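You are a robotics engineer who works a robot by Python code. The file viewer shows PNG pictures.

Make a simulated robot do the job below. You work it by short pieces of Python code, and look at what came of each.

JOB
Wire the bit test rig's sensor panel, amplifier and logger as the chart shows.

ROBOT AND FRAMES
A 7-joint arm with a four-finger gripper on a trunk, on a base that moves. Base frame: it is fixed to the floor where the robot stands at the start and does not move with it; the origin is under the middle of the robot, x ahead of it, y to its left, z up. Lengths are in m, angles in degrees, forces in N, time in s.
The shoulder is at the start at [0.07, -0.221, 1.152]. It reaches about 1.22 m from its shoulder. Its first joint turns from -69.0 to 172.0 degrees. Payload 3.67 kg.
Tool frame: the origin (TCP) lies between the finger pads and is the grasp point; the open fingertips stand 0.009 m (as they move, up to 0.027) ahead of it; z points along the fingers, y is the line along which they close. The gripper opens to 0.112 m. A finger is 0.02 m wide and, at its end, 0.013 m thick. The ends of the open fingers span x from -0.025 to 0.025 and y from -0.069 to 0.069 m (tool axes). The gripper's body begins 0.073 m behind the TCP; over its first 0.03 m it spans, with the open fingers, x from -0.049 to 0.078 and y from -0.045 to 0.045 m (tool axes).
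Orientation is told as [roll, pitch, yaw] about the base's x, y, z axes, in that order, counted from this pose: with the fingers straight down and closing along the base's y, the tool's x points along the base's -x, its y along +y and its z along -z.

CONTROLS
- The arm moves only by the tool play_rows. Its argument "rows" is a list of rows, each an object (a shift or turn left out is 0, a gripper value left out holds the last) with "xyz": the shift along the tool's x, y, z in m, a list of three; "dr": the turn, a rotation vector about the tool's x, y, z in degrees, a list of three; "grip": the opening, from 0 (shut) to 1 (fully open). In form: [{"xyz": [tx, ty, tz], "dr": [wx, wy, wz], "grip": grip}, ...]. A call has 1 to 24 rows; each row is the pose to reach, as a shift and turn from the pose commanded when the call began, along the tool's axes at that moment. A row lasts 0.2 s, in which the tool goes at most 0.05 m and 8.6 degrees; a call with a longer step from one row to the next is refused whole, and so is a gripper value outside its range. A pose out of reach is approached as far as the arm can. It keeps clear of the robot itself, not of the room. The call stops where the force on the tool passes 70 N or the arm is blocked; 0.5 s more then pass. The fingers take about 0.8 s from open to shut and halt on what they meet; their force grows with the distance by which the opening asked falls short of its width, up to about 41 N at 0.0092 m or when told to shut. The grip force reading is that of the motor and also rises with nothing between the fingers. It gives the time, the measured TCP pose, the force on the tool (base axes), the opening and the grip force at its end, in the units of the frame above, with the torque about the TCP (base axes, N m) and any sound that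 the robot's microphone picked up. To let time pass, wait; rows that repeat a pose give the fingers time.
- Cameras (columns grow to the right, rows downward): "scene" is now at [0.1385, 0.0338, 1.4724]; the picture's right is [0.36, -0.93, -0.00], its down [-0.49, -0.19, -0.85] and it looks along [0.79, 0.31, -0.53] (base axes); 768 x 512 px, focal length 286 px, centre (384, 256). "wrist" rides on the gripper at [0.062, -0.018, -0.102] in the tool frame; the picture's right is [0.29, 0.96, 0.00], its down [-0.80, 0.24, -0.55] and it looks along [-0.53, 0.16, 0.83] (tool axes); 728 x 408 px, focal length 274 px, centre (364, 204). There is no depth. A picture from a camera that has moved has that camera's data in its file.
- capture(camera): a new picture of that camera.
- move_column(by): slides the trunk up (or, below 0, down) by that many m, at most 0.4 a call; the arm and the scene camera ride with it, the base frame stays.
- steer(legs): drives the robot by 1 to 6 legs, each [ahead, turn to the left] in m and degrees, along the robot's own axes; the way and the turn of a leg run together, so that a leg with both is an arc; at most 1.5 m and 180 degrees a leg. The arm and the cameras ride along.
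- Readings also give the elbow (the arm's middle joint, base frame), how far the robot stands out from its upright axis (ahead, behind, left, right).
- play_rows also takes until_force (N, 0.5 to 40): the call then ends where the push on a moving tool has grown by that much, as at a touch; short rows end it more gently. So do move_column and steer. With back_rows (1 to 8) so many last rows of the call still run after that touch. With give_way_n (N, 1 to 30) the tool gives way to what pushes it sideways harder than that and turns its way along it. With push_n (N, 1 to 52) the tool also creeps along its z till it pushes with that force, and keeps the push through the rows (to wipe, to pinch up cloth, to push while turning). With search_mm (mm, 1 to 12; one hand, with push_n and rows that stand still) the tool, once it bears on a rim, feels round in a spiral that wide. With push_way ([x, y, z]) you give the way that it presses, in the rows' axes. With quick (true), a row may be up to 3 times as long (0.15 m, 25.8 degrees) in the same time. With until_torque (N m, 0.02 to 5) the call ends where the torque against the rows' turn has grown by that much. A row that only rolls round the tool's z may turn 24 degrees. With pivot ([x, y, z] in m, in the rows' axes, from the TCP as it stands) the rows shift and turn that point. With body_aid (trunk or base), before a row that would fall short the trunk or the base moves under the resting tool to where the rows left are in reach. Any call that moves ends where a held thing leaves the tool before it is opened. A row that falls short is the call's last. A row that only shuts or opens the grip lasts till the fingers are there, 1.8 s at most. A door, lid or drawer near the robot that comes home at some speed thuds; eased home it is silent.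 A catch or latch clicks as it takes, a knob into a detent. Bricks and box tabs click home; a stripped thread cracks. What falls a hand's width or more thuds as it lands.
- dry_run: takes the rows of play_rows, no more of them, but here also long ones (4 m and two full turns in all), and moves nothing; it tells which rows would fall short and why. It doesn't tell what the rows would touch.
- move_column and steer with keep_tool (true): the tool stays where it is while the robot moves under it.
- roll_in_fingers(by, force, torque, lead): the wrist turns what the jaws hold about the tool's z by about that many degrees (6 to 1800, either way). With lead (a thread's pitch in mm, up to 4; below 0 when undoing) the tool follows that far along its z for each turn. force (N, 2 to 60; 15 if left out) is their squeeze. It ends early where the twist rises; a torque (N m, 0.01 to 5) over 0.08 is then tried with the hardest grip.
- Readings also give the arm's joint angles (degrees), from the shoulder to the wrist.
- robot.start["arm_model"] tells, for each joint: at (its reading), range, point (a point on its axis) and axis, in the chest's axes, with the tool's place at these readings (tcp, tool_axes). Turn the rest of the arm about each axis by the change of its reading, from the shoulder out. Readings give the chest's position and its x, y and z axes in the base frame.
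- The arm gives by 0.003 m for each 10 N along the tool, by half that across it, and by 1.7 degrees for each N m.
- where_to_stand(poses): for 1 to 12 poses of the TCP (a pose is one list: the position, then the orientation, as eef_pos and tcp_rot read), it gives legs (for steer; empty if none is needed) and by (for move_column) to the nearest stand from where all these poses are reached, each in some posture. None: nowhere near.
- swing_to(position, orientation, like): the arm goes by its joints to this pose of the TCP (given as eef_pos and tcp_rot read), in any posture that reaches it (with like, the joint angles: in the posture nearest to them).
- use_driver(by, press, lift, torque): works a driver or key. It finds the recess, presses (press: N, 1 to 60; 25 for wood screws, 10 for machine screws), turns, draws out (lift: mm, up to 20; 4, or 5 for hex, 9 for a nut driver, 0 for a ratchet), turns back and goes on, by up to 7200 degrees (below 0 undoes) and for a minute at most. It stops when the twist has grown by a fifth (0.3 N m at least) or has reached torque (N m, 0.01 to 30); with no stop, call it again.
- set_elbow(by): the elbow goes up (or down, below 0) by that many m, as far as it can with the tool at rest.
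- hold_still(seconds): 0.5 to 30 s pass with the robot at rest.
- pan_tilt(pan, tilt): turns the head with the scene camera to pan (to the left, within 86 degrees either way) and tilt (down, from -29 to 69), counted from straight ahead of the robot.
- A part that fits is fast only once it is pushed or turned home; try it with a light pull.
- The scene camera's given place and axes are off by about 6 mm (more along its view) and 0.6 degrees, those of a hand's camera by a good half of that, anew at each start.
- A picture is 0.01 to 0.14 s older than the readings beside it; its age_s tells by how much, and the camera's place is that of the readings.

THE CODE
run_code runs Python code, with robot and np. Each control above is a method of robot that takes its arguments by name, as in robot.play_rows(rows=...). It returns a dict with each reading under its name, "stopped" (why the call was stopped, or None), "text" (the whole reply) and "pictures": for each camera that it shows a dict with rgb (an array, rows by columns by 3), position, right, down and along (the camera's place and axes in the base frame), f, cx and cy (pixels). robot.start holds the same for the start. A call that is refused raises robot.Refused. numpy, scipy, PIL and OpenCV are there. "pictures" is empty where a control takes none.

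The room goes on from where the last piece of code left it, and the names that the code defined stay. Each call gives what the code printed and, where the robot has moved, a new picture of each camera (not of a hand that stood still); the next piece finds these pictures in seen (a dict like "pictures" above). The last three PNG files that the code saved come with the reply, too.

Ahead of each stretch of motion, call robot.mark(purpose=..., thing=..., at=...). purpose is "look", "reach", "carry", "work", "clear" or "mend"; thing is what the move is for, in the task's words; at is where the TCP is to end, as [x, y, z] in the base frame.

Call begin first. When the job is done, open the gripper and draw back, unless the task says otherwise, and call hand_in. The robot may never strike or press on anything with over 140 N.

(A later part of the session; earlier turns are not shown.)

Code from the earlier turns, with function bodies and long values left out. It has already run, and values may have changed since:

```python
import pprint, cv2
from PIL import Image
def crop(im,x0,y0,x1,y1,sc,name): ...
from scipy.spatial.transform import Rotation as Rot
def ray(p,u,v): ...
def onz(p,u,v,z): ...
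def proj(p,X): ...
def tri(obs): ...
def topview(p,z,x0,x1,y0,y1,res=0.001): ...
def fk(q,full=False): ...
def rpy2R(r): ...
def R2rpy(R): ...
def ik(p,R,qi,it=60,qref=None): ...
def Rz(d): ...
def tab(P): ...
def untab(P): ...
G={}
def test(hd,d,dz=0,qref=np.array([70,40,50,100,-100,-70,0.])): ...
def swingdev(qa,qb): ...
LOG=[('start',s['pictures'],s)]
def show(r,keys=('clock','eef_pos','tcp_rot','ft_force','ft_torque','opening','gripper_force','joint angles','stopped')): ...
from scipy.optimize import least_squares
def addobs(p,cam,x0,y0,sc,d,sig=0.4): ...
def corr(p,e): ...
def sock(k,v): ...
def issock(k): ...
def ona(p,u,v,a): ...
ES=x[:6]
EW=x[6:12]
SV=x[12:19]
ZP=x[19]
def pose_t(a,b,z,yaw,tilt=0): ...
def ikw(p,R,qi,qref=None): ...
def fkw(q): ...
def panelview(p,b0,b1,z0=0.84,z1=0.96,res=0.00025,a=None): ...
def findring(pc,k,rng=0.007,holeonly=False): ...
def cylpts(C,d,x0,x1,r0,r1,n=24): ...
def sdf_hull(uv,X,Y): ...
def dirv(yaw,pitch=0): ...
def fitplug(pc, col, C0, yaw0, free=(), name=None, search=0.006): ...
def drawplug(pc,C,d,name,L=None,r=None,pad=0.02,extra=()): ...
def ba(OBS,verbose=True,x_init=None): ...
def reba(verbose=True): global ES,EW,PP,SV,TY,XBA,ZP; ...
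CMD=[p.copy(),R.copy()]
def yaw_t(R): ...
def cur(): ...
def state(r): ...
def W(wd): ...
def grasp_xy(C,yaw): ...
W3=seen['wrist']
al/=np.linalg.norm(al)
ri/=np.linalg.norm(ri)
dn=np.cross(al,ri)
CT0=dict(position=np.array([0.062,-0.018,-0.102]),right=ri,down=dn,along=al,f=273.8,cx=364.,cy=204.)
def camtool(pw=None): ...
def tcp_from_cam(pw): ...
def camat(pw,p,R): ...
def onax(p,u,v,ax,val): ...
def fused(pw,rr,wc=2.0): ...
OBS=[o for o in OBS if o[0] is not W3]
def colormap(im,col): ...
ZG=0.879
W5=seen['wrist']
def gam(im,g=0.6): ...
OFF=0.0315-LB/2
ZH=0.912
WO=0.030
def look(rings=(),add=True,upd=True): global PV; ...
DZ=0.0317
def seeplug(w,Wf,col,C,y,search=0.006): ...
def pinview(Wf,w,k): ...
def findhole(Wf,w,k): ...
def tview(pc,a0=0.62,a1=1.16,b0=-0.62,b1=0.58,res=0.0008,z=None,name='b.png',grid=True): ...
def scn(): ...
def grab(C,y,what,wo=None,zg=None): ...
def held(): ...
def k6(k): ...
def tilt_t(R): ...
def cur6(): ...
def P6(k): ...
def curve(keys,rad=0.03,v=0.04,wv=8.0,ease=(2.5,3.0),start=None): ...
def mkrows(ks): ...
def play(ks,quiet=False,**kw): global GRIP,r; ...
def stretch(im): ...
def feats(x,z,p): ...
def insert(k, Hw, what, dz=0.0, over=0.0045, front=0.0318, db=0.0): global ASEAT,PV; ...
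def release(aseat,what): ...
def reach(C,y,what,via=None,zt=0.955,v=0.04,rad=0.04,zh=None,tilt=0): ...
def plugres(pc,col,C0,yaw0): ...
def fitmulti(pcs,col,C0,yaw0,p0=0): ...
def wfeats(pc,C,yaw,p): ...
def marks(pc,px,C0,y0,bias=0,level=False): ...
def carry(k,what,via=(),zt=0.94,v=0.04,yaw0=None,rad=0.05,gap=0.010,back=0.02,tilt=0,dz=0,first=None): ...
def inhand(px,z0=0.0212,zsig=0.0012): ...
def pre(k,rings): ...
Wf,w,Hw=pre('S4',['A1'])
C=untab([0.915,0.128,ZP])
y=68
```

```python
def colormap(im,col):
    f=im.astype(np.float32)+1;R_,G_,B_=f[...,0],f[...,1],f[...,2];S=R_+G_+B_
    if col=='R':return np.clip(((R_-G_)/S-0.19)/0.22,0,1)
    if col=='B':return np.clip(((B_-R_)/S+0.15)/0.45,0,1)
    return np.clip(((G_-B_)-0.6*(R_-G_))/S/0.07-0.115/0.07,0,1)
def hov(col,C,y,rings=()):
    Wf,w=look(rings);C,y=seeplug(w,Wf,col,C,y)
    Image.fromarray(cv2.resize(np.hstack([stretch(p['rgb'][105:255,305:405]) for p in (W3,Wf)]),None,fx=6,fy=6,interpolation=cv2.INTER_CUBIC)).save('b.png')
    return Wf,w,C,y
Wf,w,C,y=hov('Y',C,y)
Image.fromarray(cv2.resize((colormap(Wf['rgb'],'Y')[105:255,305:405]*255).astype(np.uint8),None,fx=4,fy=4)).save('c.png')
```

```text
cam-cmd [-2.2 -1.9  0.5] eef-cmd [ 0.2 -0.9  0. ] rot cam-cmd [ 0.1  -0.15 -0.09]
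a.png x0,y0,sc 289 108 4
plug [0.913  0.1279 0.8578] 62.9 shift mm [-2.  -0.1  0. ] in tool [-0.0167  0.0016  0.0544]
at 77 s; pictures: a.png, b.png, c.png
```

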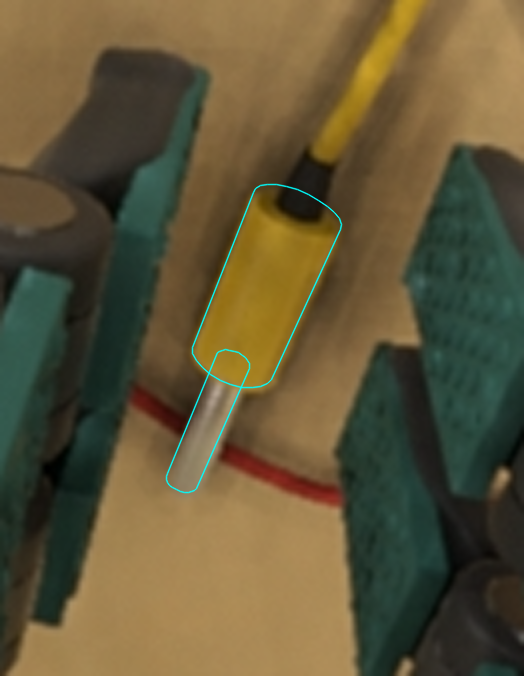

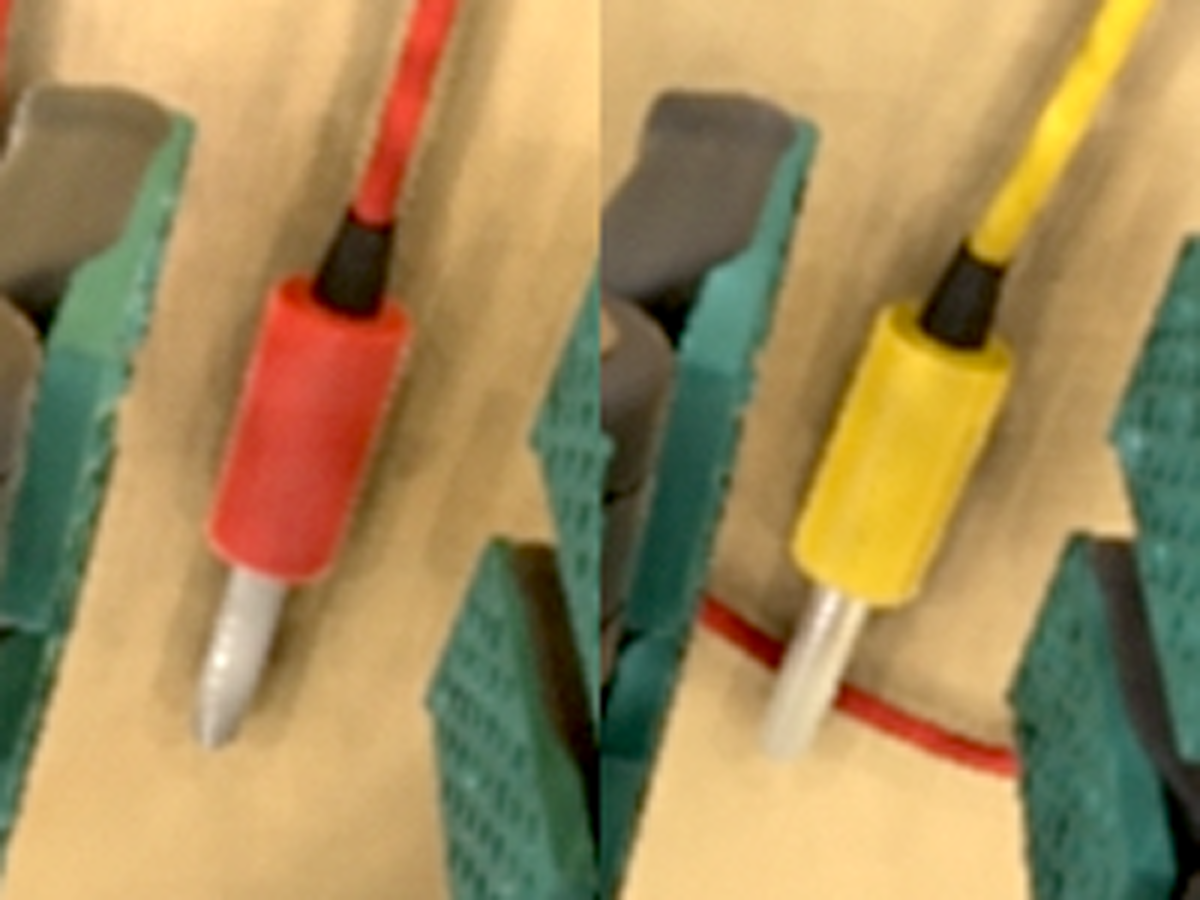

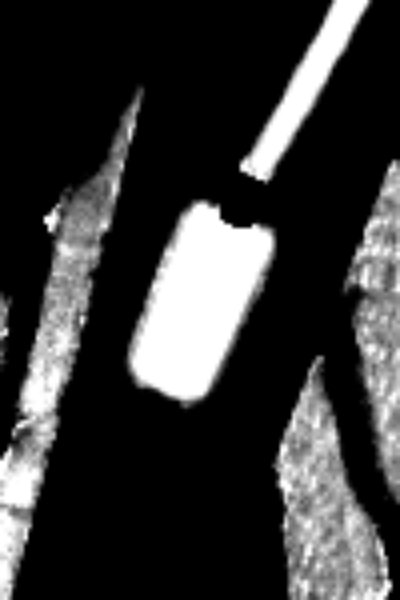

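```python
r=grab(C+untab(dirv(y))*0.0005,y,'yellow lead from SHOCK, second plug',wo=0.027)
if held():
    r=carry('L2','yellow plug to LOGGER CH 2',via=[[0.87,0.0,0.935,22],[0.84,-0.31,0.925,0]],zt=0.925,rad=0.09,v=0.042,back=0.04)
    Wf,w,Hw=pre('L2',['L4','L5','L6','A6','A5','A4'])
    tview(corr(robot.capture(camera='scene')['pictures']['scene'],ES),name='c.png')
```

```text
t 79.0 tcp [0.9075 0.1157 0.8798] yaw 63.0 tilt [0. 0.] err mm [1.7 1.8 0.8] F [-1.  -0.2  0.3] T [ 0.   -0.02  0.  ] open 0.0143 gf 41.3 q [108.2, 37.4, 62.3, 126.2, -87.7, -68.4, 34.9] elb [ 0.93 -0.33  1.28] stopped None
   > mean force: [0.04, 0.06, -0.15]
   > joints allow a turn about the tool's z of: [140.0, -200.0]
19 rows {} tip nearest to panel 0.0085
t 84.0 tcp [ 1.0335 -0.286   0.9082] yaw -0.1 tilt [-0.1  0.4] err mm [ 1.8 -2.  -2.5] F [0.5 0.3 0. ] T [-0.01  0.01 -0.02] open 0.015 gf 40.7 q [122.4, 79.8, 51.6, 116.5, -87.8, -81.7, 47.8] elb [ 0.69 -0.61  1.2 ] stopped None
   > joints allow a turn about the tool's z of: [120.0, -220.0]
cam-cmd [-125.1  394.8    1.8] eef-cmd [ 1.8 -2.  -2.5] rot cam-cmd [-0.   -0.19 67.91]
L4 0.0 [0. 7. 7.]
L5 0.0 [0. 7. 7.]
L6 0.0 [0. 7. 7.]
A6 0.44 [0.  7.  0.2]
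A5 0.29 [ 0.  -7.  -6.4]
A4 0.03 [-0.  7. -7.]
hole px [-1758.   266.] area 4276 in tool [-0.0562 -0.1472  0.0257]
hole from TCP [ 0.1058 -0.1167 -0.026 ]
at 84 s; pictures: scene, wrist, b.png, c.png
```

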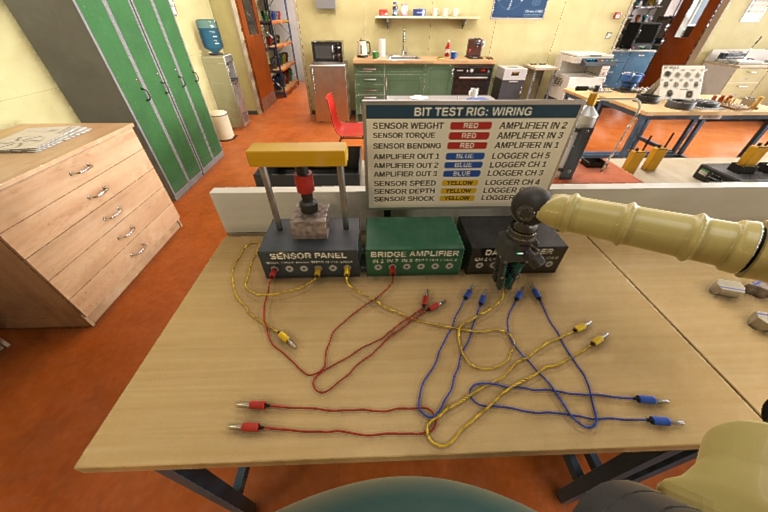

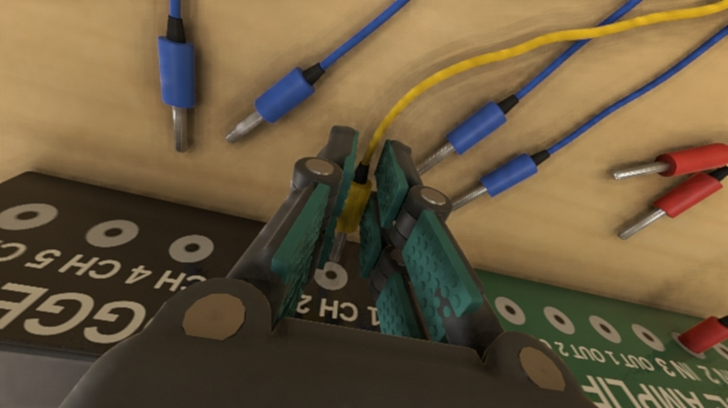

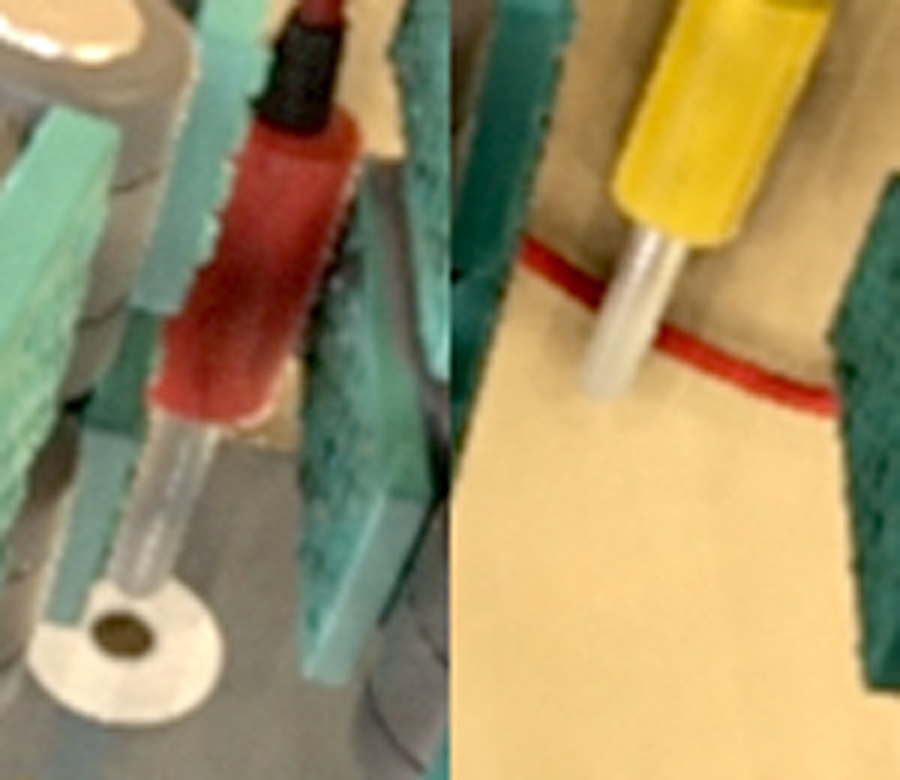

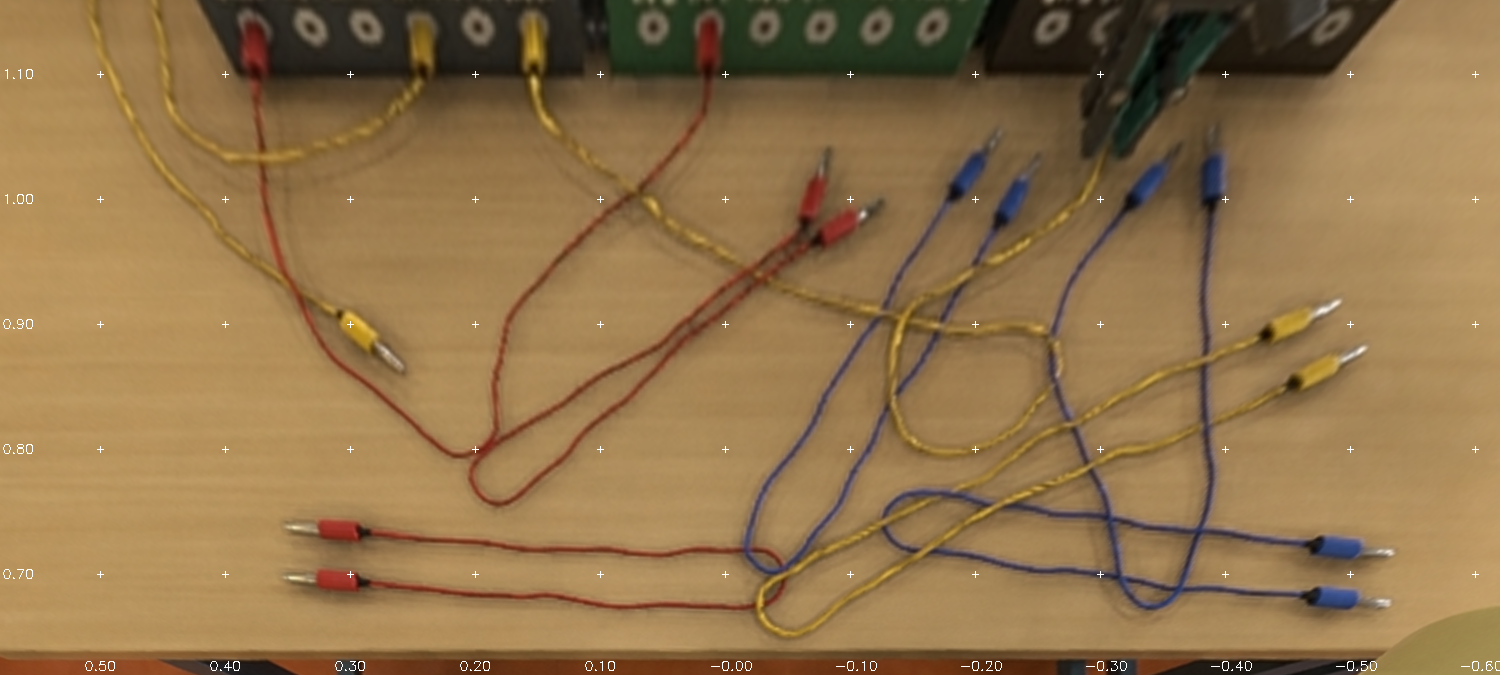

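```python
X=tab(sock('L2',SV));CMD[0],CMD[1]=pose_t(SV[0]-0.0695,X[1],ZG+DZ,0);PV=1.2
def look(rings=(),add=True,upd=True):
    global PV
    pw=robot.capture(camera='wrist')['pictures']['wrist'];pc,Rc=tcp_from_cam(pw);pe=np.array(r['eef_pos'])
    print('cam-cmd',np.round(tab(pc-CMD[0])*1000,1),'eef-cmd',np.round(tab(pe-CMD[0])*1000,1),'rot cam-cmd',np.round(tab(np.degrees(Rot.from_matrix(Rc@CMD[1].T).as_rotvec())),2))
    assert np.linalg.norm(pc-CMD[0])<0.012
    Wf=fused(pw,r,wc=2*0.6/(PV+0.3))
    Wf['R']=Rot.from_matrix(np.array([CMD[1],Rc,rpy2R(r['tcp_rot'])])).mean().as_matrix()
    Rc0=Wf['R']@np.stack([ri,dn,al],1);Wf.update(position=Wf['tcp']+Wf['R']@CT0['position'],right=Rc0[:,0],down=Rc0[:,1],along=Rc0[:,2])
    if upd:
        K=PV/(PV+0.9);CMD[0]=CMD[0]+K*((pc+pe)/2-CMD[0]);PV=PV*(1-K)+0.1
    LOG.append(('x',Wf,r));w=corr(Wf,EW)
    for k in rings:
        uv,sc_,d=findring(w,k);print(k,round(sc_,2),np.round(d*1000,1))
        if add and sc_>0.9:OBS.append((Wf,'w',k,uv[0],uv[1],0.25))
    return Wf,w
def scn(): return corr(robot.capture(camera='scene')['pictures']['scene'],ES)
Wf,w,Hw=pre('L2',['L4','L5','L6','A6','A5','A4'])
```

```text
cam-cmd [ 0.4 -1.9 -1.9] eef-cmd [ 1.8 -2.  -2.5] rot cam-cmd [0.29 0.06 0.09]
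L4 0.95 [ 0.  -0.2  0.6]
L5 0.95 [ 0.  -0.4  0.8]
L6 0.83 [0.  0.2 0.2]
A6 0.96 [ 0.  -1.   0.4]
A5 0.96 [ 0.  -1.2  0.4]
A4 0.96 [ 0.  -1.4  0.4]
hole px [290. 880.] area 4881 in tool [-0.0687  0.0011  0.0188]
hole from TCP [ 0.0687  0.0012 -0.0189]
at 84 s; pictures: b.png
```

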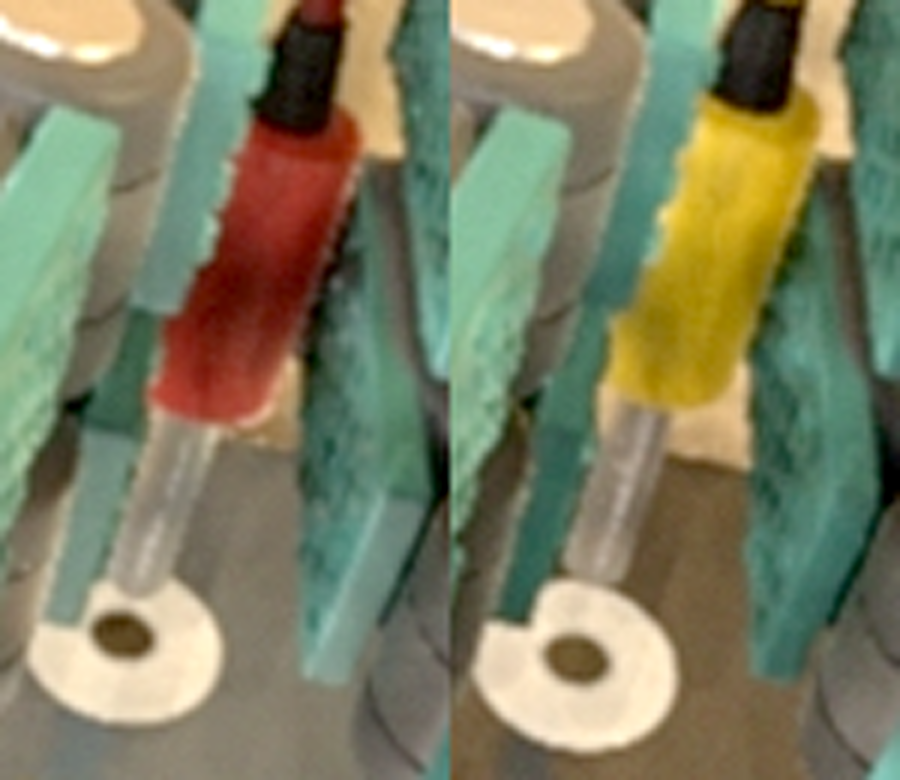

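```python
reba()
def pnp(Wf,ps=1.2):
    g=[o for o in OBS if o[0] is Wf and issock(o[2])]
    X=np.array([sock(o[2],SV) for o in g]);uv=np.array([o[3:5] for o in g])
    def cam(v):
        R=Rot.from_rotvec(np.radians(v[3:])).as_matrix()@Wf['R'];p=Wf['tcp']+v[:3]/1000;return camat(Wf,p,R),p,R
    f=least_squares(lambda v:np.r_[((proj(cam(v)[0],X)-uv)/0.25).ravel(),v[:3]/ps,v[3:]/0.12],np.zeros(6))
    print('pnp shift mm',np.round(tab(f.x[:3]),1),'rot',np.round(tab(f.x[3:]),2),'rms',round(np.sqrt(np.mean(f.fun**2)),2))
    c,p,R=cam(f.x);return c,p,R
c,p,R=pnp(Wf);print(tab(p),cur(),tab(sock('L2',SV)-p))
H=findhole(dict(Wf,tcp=p,R=R),c,'L2');Hw=tab(R@H);print(Hw)
inhand([(326,5),(304,112),(216,408),(142,585)],0.0215)
```

```text
scene [-0.9962 -3.0016  2.397  -0.4757  1.0097  0.3283] [2.1434 2.9172 1.8837 0.1698 0.1289 0.0797]
wrist [ 2.509  -3.2548 -3.3772  0.0212  0.0187  0.2196] [0.4123 1.4849 2.1925 0.0616 0.0515 0.0518]
sock [ 1.101  22.8354  0.8905  0.042   0.2546 -0.0459 -0.346   0.8584] [0.0003 0.0591 0.0026 0.0001 0.0012 0.0012 0.0014 0.0027]
rms 0.4537153000357068 1.717614565598069
pnp shift mm [-0.1  0.3 -0.3] rot [0.09 0.   0.04] rms 0.43
[ 1.0325 -0.2846  0.9089] [ 1.0324 -0.2846  0.9094  0.0254  0.    ] [ 0.0685  0.0016 -0.0184]
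hole px [290. 880.] area 4881 in tool [-0.0685  0.0016  0.0185]
[ 0.0685  0.0018 -0.0185]
x,z,pitch [-14.8809  21.598    0.4942] res [-0.3 -0.7  0.1  0.3 -0.8  0.5 -0.6 -0.3  0.1] tip -57.879280189854356 21.227133082132188
at 84 s; pictures: none, as the robot has not moved
```

```python
ct=camtool()
for px_ in [(135,597),(142,585),(133,608)]:print(onax(ct,310+px_[0]/6,165+px_[1]/6,2,0.021))
for px_ in [(177,470),(184,460)]:print(onax(ct,310+px_[0]/6,165+px_[1]/6,2,0.021))
r=insert('L2',Hw,'push the yellow plug into LOGGER CH 2',dz=0.0023,front=0.0298,db=-0.0007)
tview(scn(),name='b.png')
```

```text
[-0.0616  0.0006  0.021 ]
[-0.0597  0.0009  0.021 ]
[-0.0633  0.0008  0.021 ]
[-0.043   0.0007  0.021 ]
[-0.0415  0.001   0.021 ]
t 87.0 tcp [ 1.071  -0.2825  0.9106] yaw -0.3 tilt [-0.5  0. ] err mm [-4.6  1.1 -1.1] F [-8.4 -3.3 -1.4] T [-0.1   0.23 -0.19] open 0.0143 gf 40.5 q [121.6, 75.4, 51.1, 110.9, -85.4, -80.1, 45.7] elb [ 0.72 -0.59  1.22] stopped None
   > joints allow a turn about the tool's z of: [120.0, -210.0]
   > heard: snap
at 87 s; pictures: scene, wrist, a.png, b.png
```

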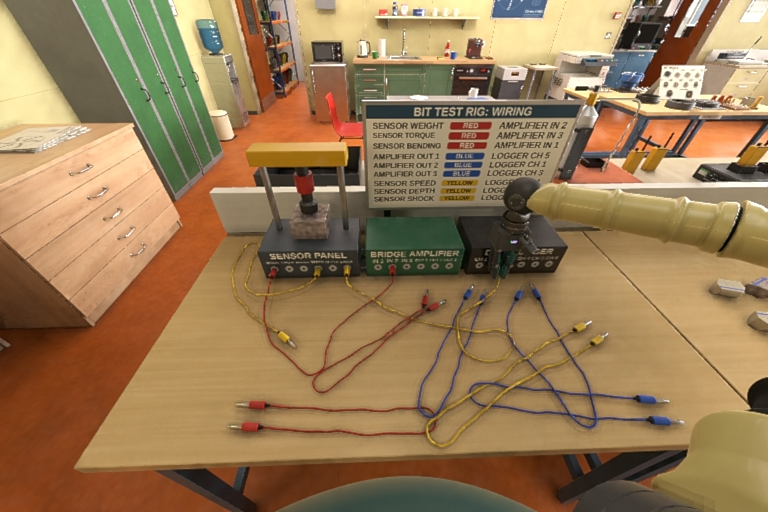

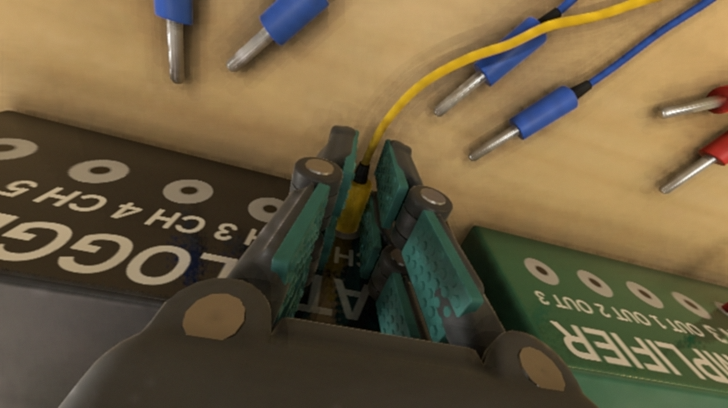

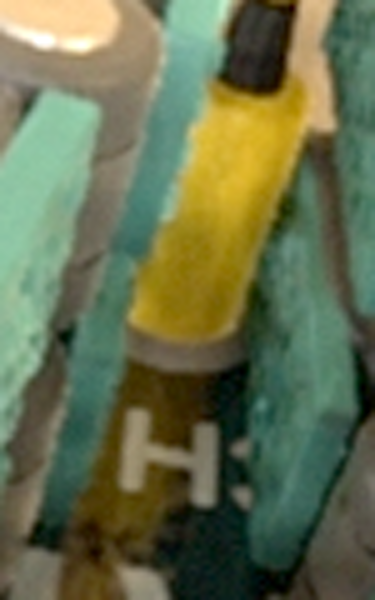

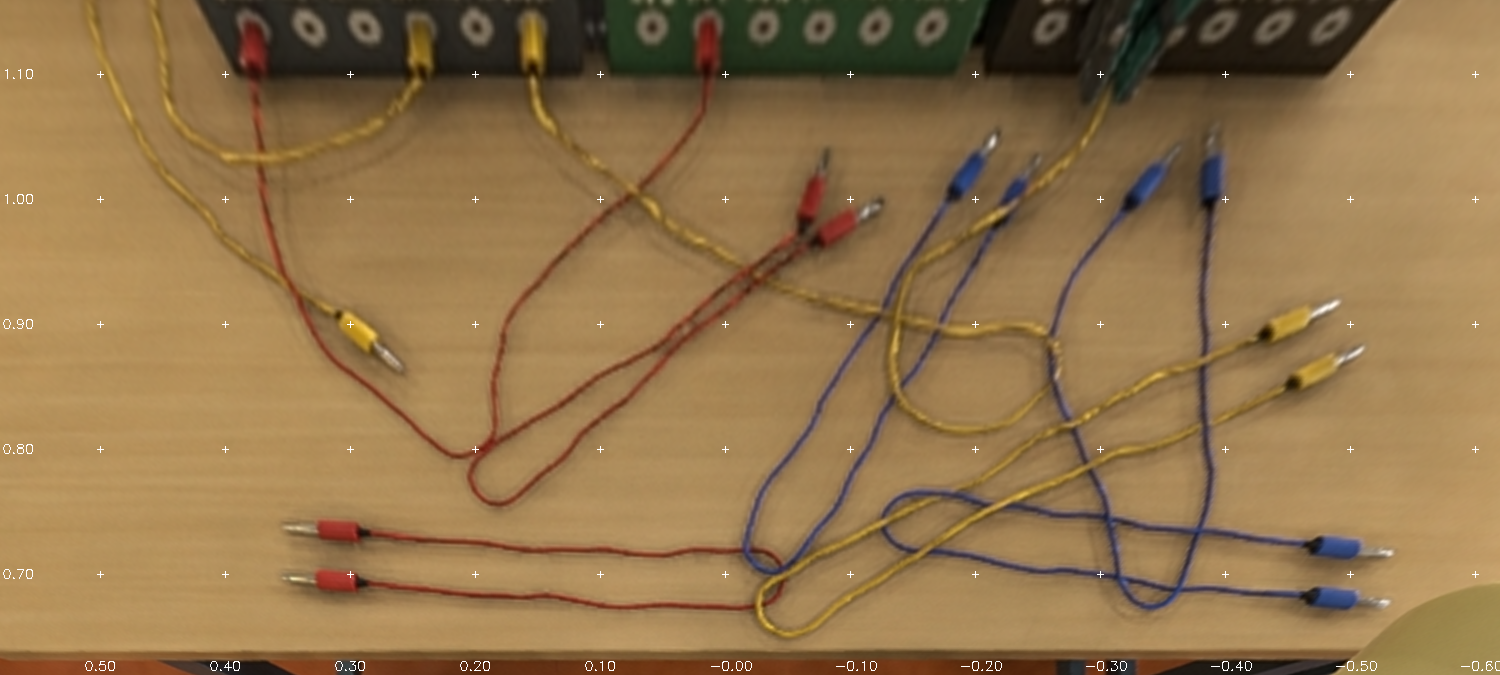

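```python
from scipy.ndimage import map_coordinates
def cable3d(wc,sc,pts,col,zr=(0.851,0.895)):
    def cm(im):
        f=im.astype(np.float32)+1;R_,G_,B_=f[...,0],f[...,1],f[...,2];S=R_+G_+B_
        return {'Y':((G_-B_)-0.6*(R_-G_))/S,'R':(R_-G_)/S,'B':(B_-R_)/S}[col]
    M=cm(sc['rgb']);out=[]
    for u,v in pts:
        zs=np.arange(zr[0],zr[1],0.001);P=np.array([onz(wc,u,v,z) for z in zs]);uv=proj(sc,P)
        m=map_coordinates(M,[uv[:,1]-0.5,uv[:,0]-0.5],order=3);i=m.argmax();print((u,v),tab(P[i]),round(float(m[i]),2));out.append(tab(P[i]))
    return np.array(out)
wc=corr(seen['wrist'],EW);sc=scn()
Yc=cable3d(wc,sc,[(372,152),(385,122),(410,95),(445,70),(490,51),(520,39),(550,26),(590,16),(640,3)],'Y')
crop(seen['wrist']['rgb'],400,0,728,210,4,'a.png')
for nm,col,c0_,y0 in [('B1a','B',(1.018,-0.193),-33),('B1b','B',(0.999,-0.228),-28),('B2a','B',(1.011,-0.338),-38),('B2b','B',(1.018,-0.387),-2),('R3a','R',(1.0,-0.070),-18),('R3b','R',(0.978,-0.090),-60)]:
    C_,y_,o=fitplug(c,col,untab([*c0_,ZP]),y0,search=0.003);print(nm,tab(C_),y_);G[nm]=(C_,y_)
tview(c,0.9,1.08,-0.42,0.0,0.0003,name='b.png',z=ZP)
```

```text
(372, 152) [ 1.0512 -0.2817  0.895 ] 0.1
(385, 122) [ 1.0399 -0.2781  0.881 ] 0.14
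(410, 95) [ 1.0238 -0.2722  0.887 ] 0.14
(445, 70) [ 1.01   -0.2625  0.89  ] 0.13
(490, 51) [ 0.9987 -0.2494  0.893 ] 0.13
(520, 39) [ 0.9875 -0.2201  0.851 ] 0.2
(550, 26) [ 0.9797 -0.2138  0.86  ] 0.17
(590, 16) [ 0.9717 -0.2001  0.863 ] 0.14
(640, 3) [ 0.9664 -0.1958  0.881 ] 0.12
B1a [ 1.0166 -0.1907  0.8584] -35.138765208504566
B1b [ 0.9958 -0.2258  0.8584] -30.688664534449835
B2a [ 1.0085 -0.3319  0.8584] -39.9346827463904
B2b [ 1.013  -0.3856  0.8584] -1.4009700543313945
R3a [ 0.9956 -0.0686  0.8584] -10.991714104769436
R3b [ 0.9734 -0.0838  0.8584] -60.65569513569247
at 87 s; pictures: a.png, b.png
```

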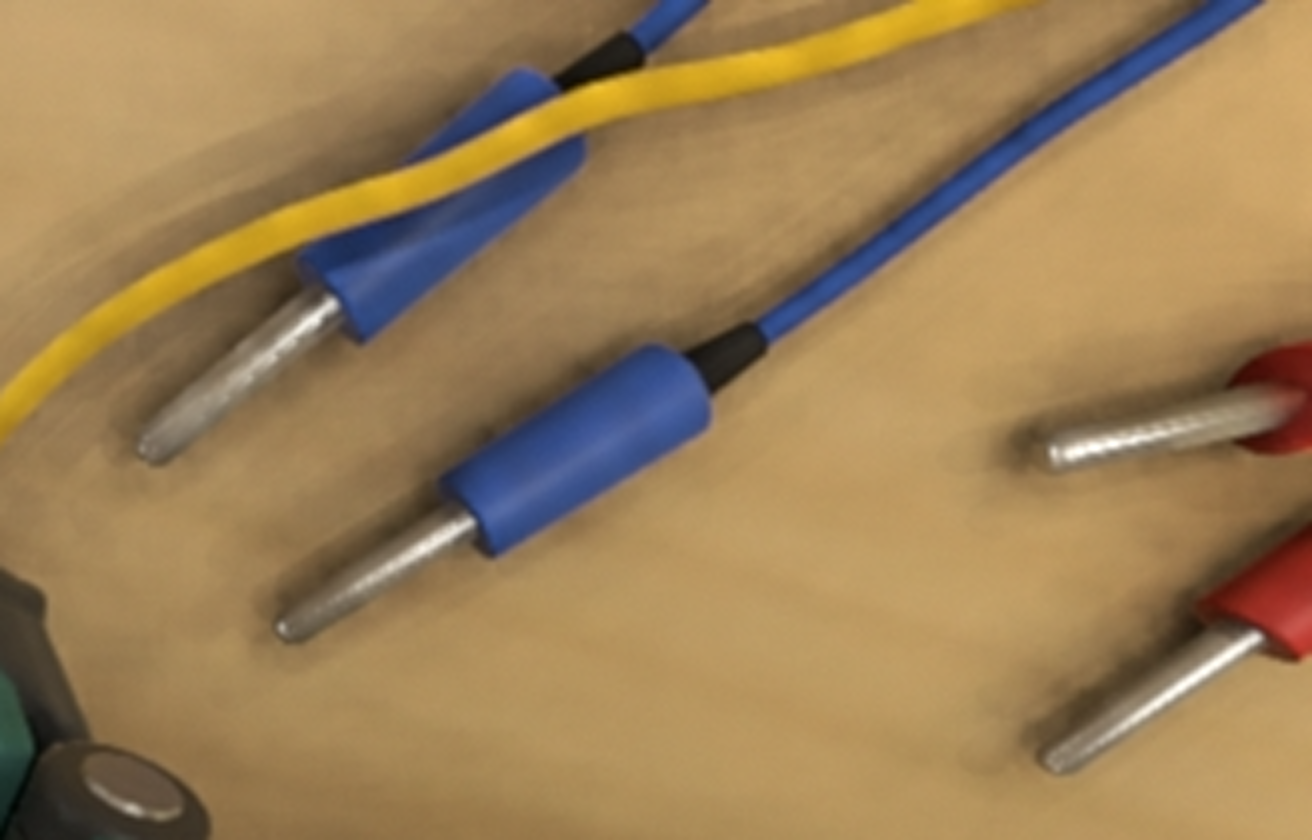

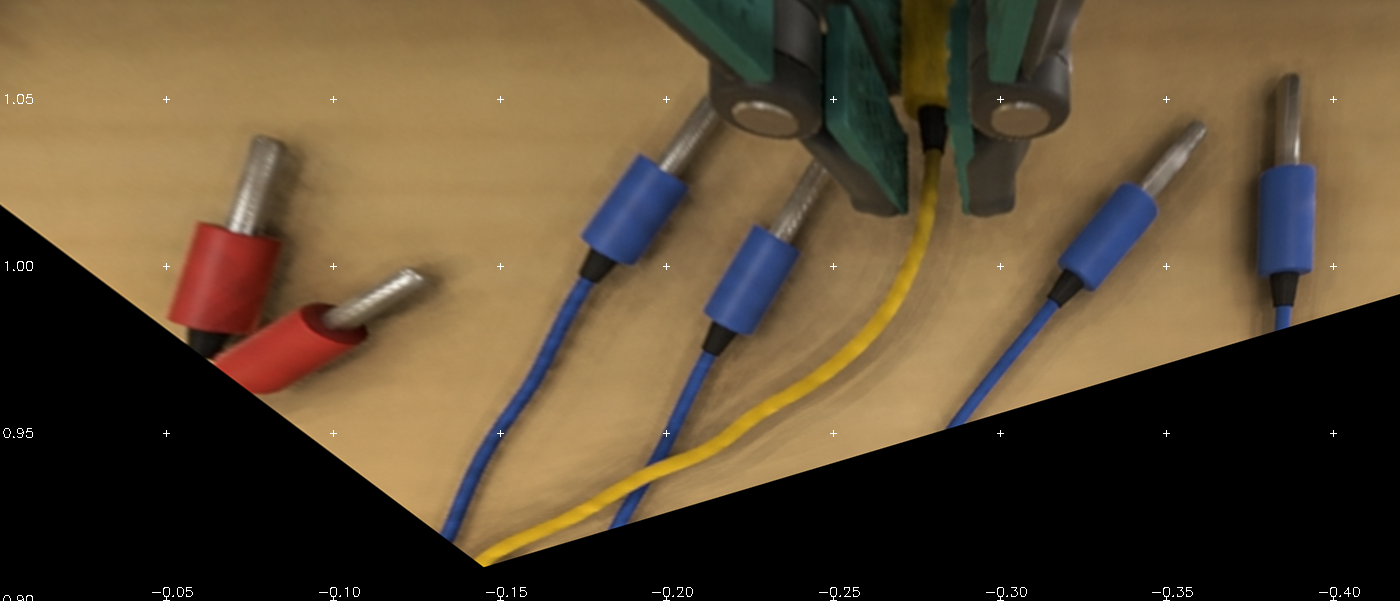

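```python
release(ASEAT,'yellow plug in LOGGER CH 2')
wo=W(WO);C,y=G['B1b'];g=grasp_xy(C,y)
ks=curve([[1.046,-0.286,0.894,0,wo],[1.015,-0.287,0.8835,0,W(0.018)],[0.952,-0.288,0.8835,0,W(0.018)]],rad=0.015,v=0.02,ease=(2,1.5))
ks+=curve([[0.950,-0.288,0.925,0,W(0.026)],[g[0],g[1],0.928,y,wo],[g[0],g[1],ZH,y,wo]],rad=0.025,v=0.03,ease=(1.5,2.5),start=ks[-1])
print(len(ks));print([ (round(k[0]+0.049,3),round(k[2]+0.073,3)) for k in ks[:5]])
robot.mark(purpose='mend',thing='comb the yellow lead off the blue plug',at=[float(v) for v in untab([g[0],g[1],ZH])])
r=play(ks)
```

```text
15
[(np.float64(1.116), np.float64(0.982)), (np.float64(1.104), np.float64(0.973)), (np.float64(1.086), np.float64(0.964)), (np.float64(1.067), np.float64(0.958)), (np.float64(1.047), np.float64(0.956))]
t 91.6 tcp [ 0.9839 -0.2156  0.9131] yaw -30.6 tilt [-0.3  0.2] err mm [2.3 1.7 1.1] F [0.9 0.3 0.4] T [0.03 0.02 0.04] open 0.0297 gf 0.6 q [119.9, 77.2, 54.0, 124.8, -88.4, -80.9, 89.0] elb [ 0.71 -0.6   1.21] stopped None
   > joints allow a turn about the tool's z of: [80.0, -260.0]
at 92 s; pictures: scene, wrist
```

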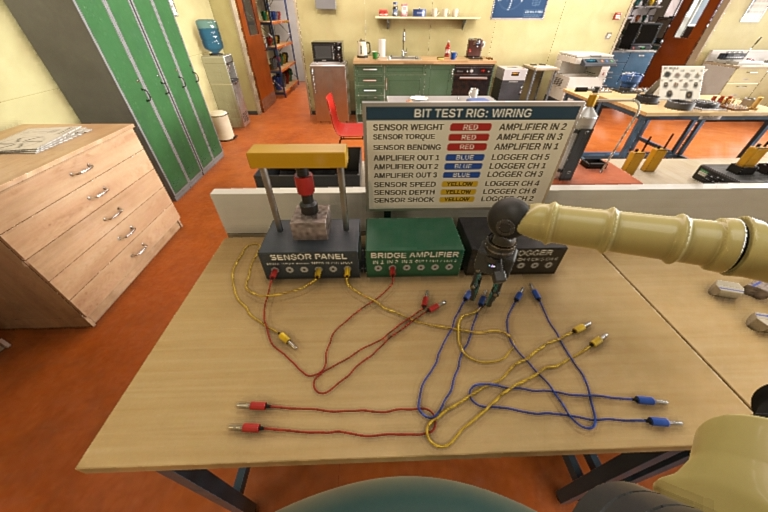

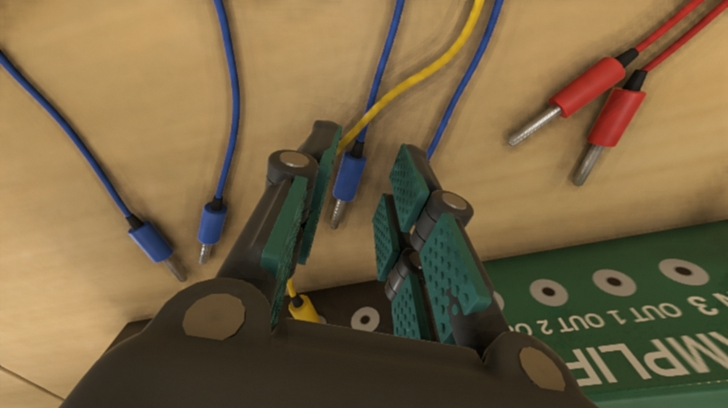

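```python
Wf,w,C,y=hov('B',C,y,['A4','A5','A6','L1'])
def zone(pc,C,y,wo,name,z=0.0,off=None,win=0.06,res=0.00015):
    c_=tab(C);a0,a1,b0,b1=c_[0]-win,c_[0]+win,c_[1]-win,c_[1]+win
    tview(pc,a0,a1,b0,b1,res,z=ZP+z,name=name,grid=False);im=np.array(Image.open(name));d=dirv(y);n=dirv(y+90);t=c_-d*(OFF if off is None else off)
    for s0,s1 in((0.005,0.025),(-0.025,-0.005)):
        for sg in(1,-1):
            P=np.array([t+d*a+n*sg*b for a,b in((s0,wo/2),(s1,wo/2),(s1,wo/2+0.013),(s0,wo/2+0.013))])
            cv2.polylines(im,[np.round(np.stack([(b1-P[:,1])/res,(a1-P[:,0])/res],1)).astype(np.int32)],True,(255,255,255),1)
    Image.fromarray(im).save(name)
zone(w,C,y,0.022,'a.png');zone(scn(),C,y,0.022,'c.png')
```

```text
cam-cmd [ 1.6 -0.2  2. ] eef-cmd [2.3 1.7 1.1] rot cam-cmd [0.09 0.18 0.19]
A4 0.96 [-0.  -1.  -0.2]
A5 0.96 [ 0.  -1.  -0.2]
A6 0.38 [ 0. -0.  0.]
L1 0.9 [ 0.  -1.2 -0.6]
a.png x0,y0,sc 289 105 4
plug [ 0.9948 -0.2262  0.8584] -31.4 shift mm [-1.1 -0.5  0. ] in tool [-0.0151 -0.0021  0.0547]
at 92 s; pictures: b.png, a.png, c.png
```

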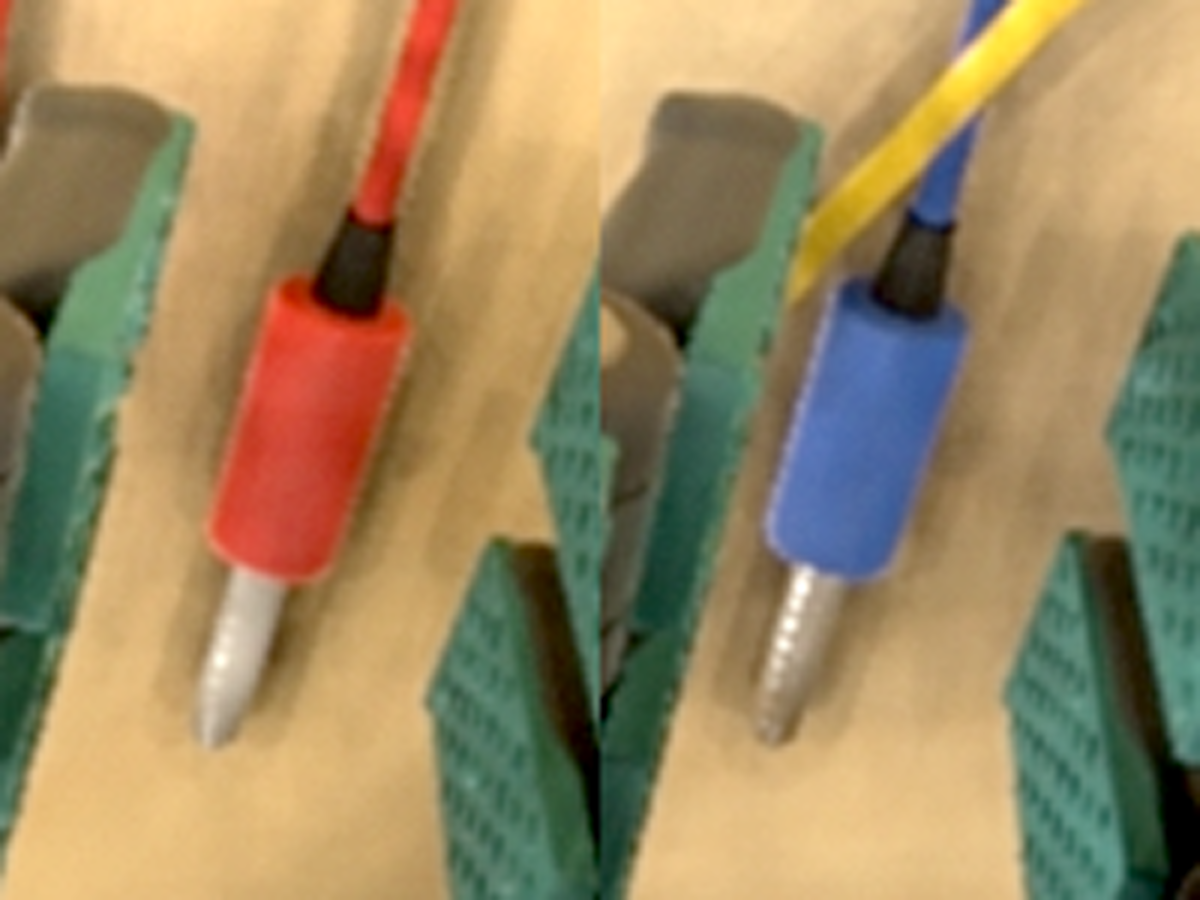

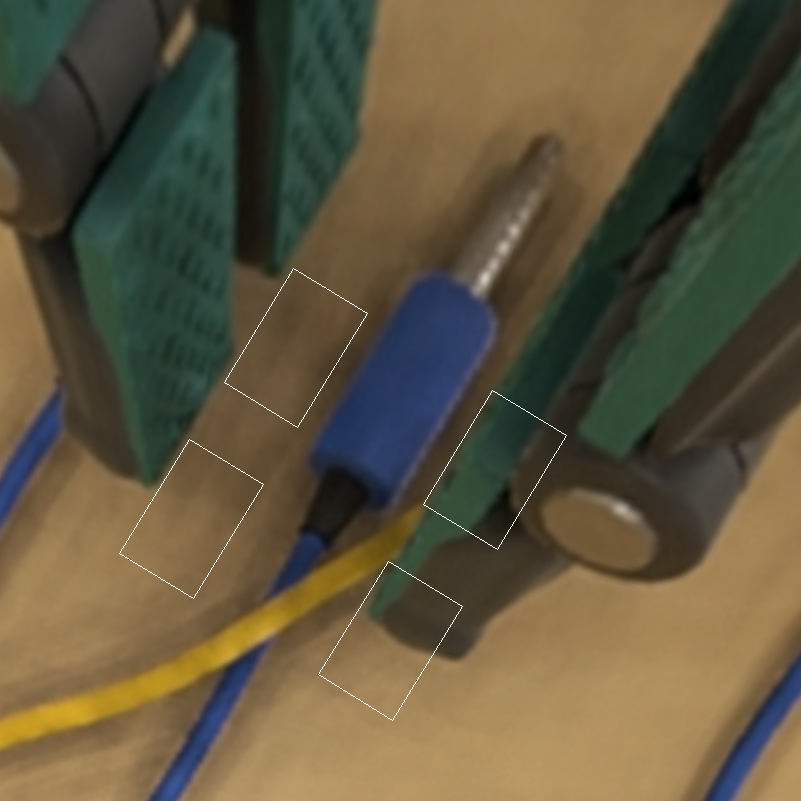

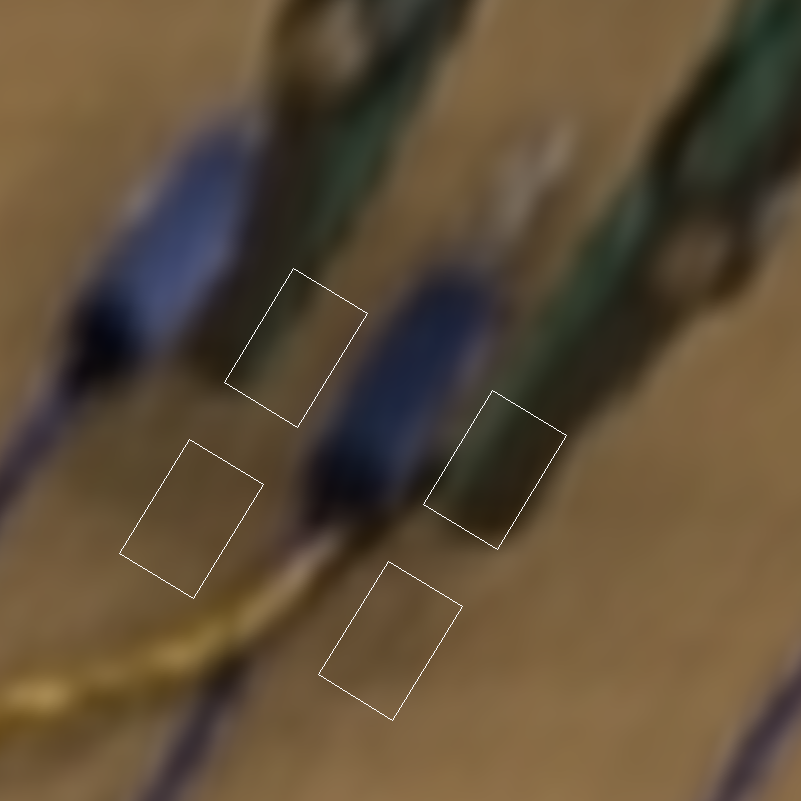

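```python
def handview(name='a.png'):
    pw=robot.capture(camera='wrist')['pictures']['wrist']
    Image.fromarray(cv2.resize(np.hstack([stretch(p['rgb'][165:285,310:385]) for p in (W5,pw)]),None,fx=6,fy=6,interpolation=cv2.INTER_CUBIC)).save(name)
r=grab(C+untab(dirv(y+90))*0.0015+untab(dirv(y))*0.001,y,'blue lead, first plug',wo=0.022,zg=ZG+0.0012)
handview()
```

```text
t 93.4 tcp [ 0.9812 -0.2139  0.8811] yaw -31.3 tilt [ 0.1 -0.1] err mm [-0.8  3.1  0.9] F [ 0.8 -0.6  2.7] T [-0.08 -0.02  0.04] open 0.015 gf 41.1 q [118.0, 76.8, 51.9, 125.0, -91.2, -77.7, 90.8] elb [ 0.71 -0.6   1.21] stopped None
   > mean force: [1.08, -0.44, 3.35]
   > joints allow a turn about the tool's z of: [80.0, -260.0]
at 93 s; pictures: scene, wrist, a.png
```

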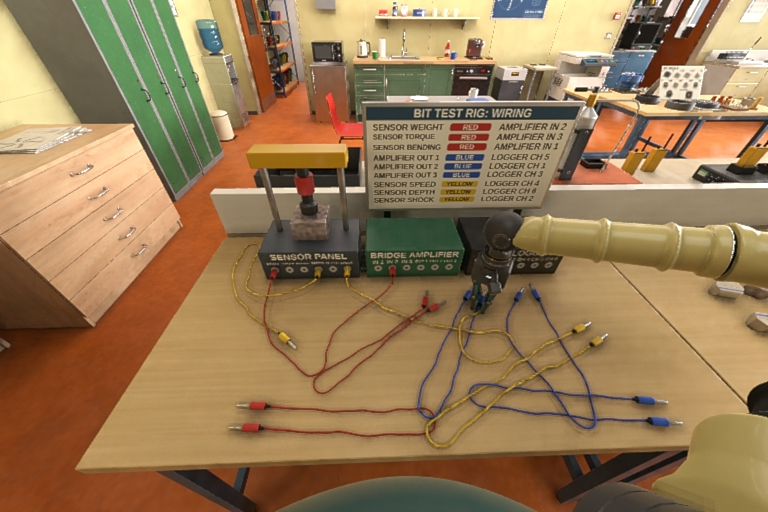

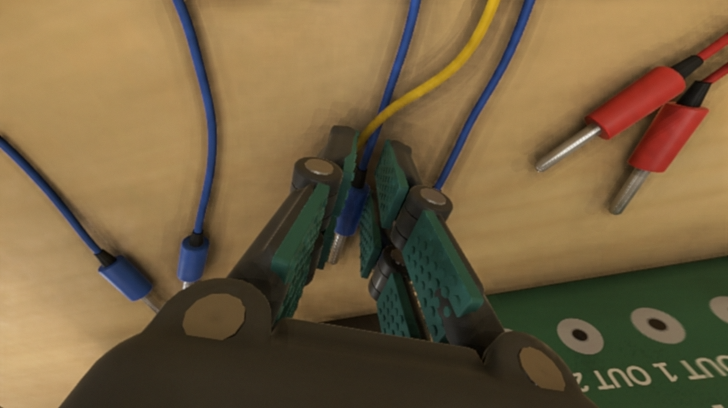

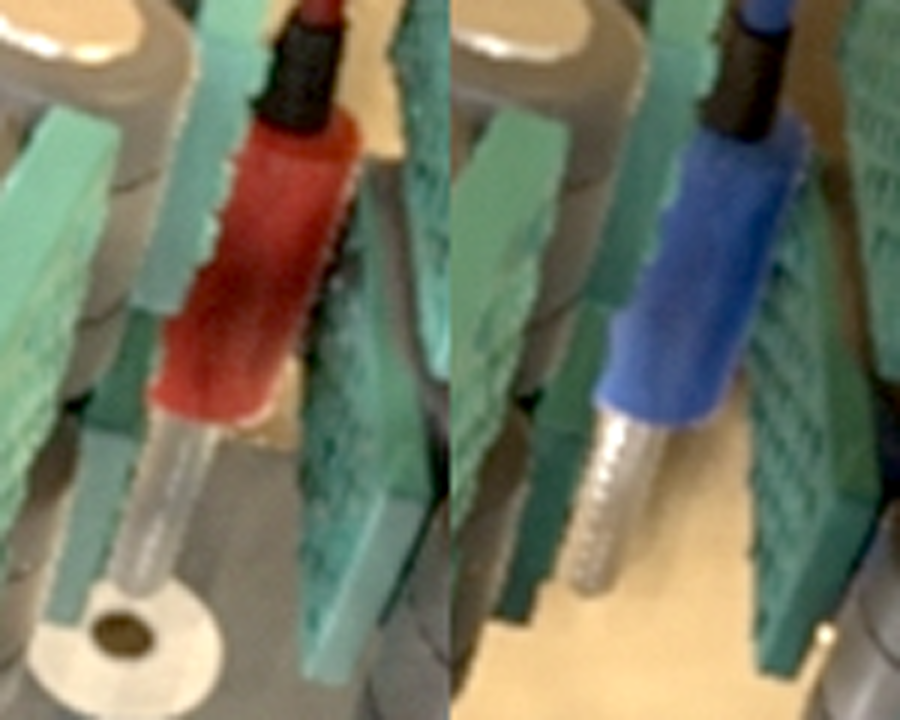

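```python
inhand([(313,30),(294,142),(207,427),(138,597)],0.0222)
def pre(k,rings):
    Wf,w=look(rings)
    if sum(o[0] is Wf for o in OBS)>=2:
        w,p,R=pnp(Wf);Wf=dict(Wf,tcp=p,R=R)
    H=findhole(Wf,w,k);Hw=tab(Wf['R']@H);print('hole from TCP',Hw,'model',tab(sock(k,SV)-Wf['tcp']))
    Image.fromarray(cv2.resize(np.hstack([stretch(p['rgb'][165:295,310:385]) for p in (W5,Wf)]),None,fx=6,fy=6,interpolation=cv2.INTER_CUBIC)).save('b.png')
    return Wf,w,Hw
r=carry('L1','blue plug to LOGGER CH 1',zt=0.915,dz=0.001,v=0.03)
Wf,w,Hw=pre('L1',['L3','L4','L5','A6','A5','A4'])
```

```text
x,z,pitch [-17.7626  22.12    -0.0614] res [ 0.4  0.9  0.2 -1.3 -0.4  0.5 -0.9 -0.2 -0.1] tip -60.76256915481568 22.16602659544695
8 rows {} tip nearest to panel 0.0085
t 95.6 tcp [ 1.0305 -0.2373  0.9138] yaw -0.2 tilt [-0.2  0.2] err mm [-1.   3.7  0.9] F [-0.8 -0.  -0.8] T [0.02 0.01 0.  ] open 0.0143 gf 40.5 q [119.2, 75.8, 54.0, 118.1, -87.2, -80.1, 53.2] elb [ 0.71 -0.59  1.22] stopped None
   > joints allow a turn about the tool's z of: [120.0, -220.0]
cam-cmd [-2.4  2.6  0.8] eef-cmd [-1.   3.7  0.9] rot cam-cmd [ 0.29  0.06 -0.14]
L3 0.95 [0.  0.4 0. ]
L4 0.95 [0.  0.4 0.2]
L5 0.91 [0.  0.8 0.2]
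A6 0.28 [-0.   4.4 -1.2]
A5 0.96 [ 0.   0.4 -0.6]
A4 0.96 [ 0.   0.6 -0.8]
pnp shift mm [-0.1 -0.1  0.3] rot [ 0.04 -0.   -0.13] rms 0.49
hole px [244. 836.] area 6236 in tool [-0.0707 -0.0024  0.024 ]
hole from TCP [ 0.0706 -0.0026 -0.0241] model [ 0.0706 -0.0018 -0.0232]
at 96 s; pictures: scene, wrist, b.png
```

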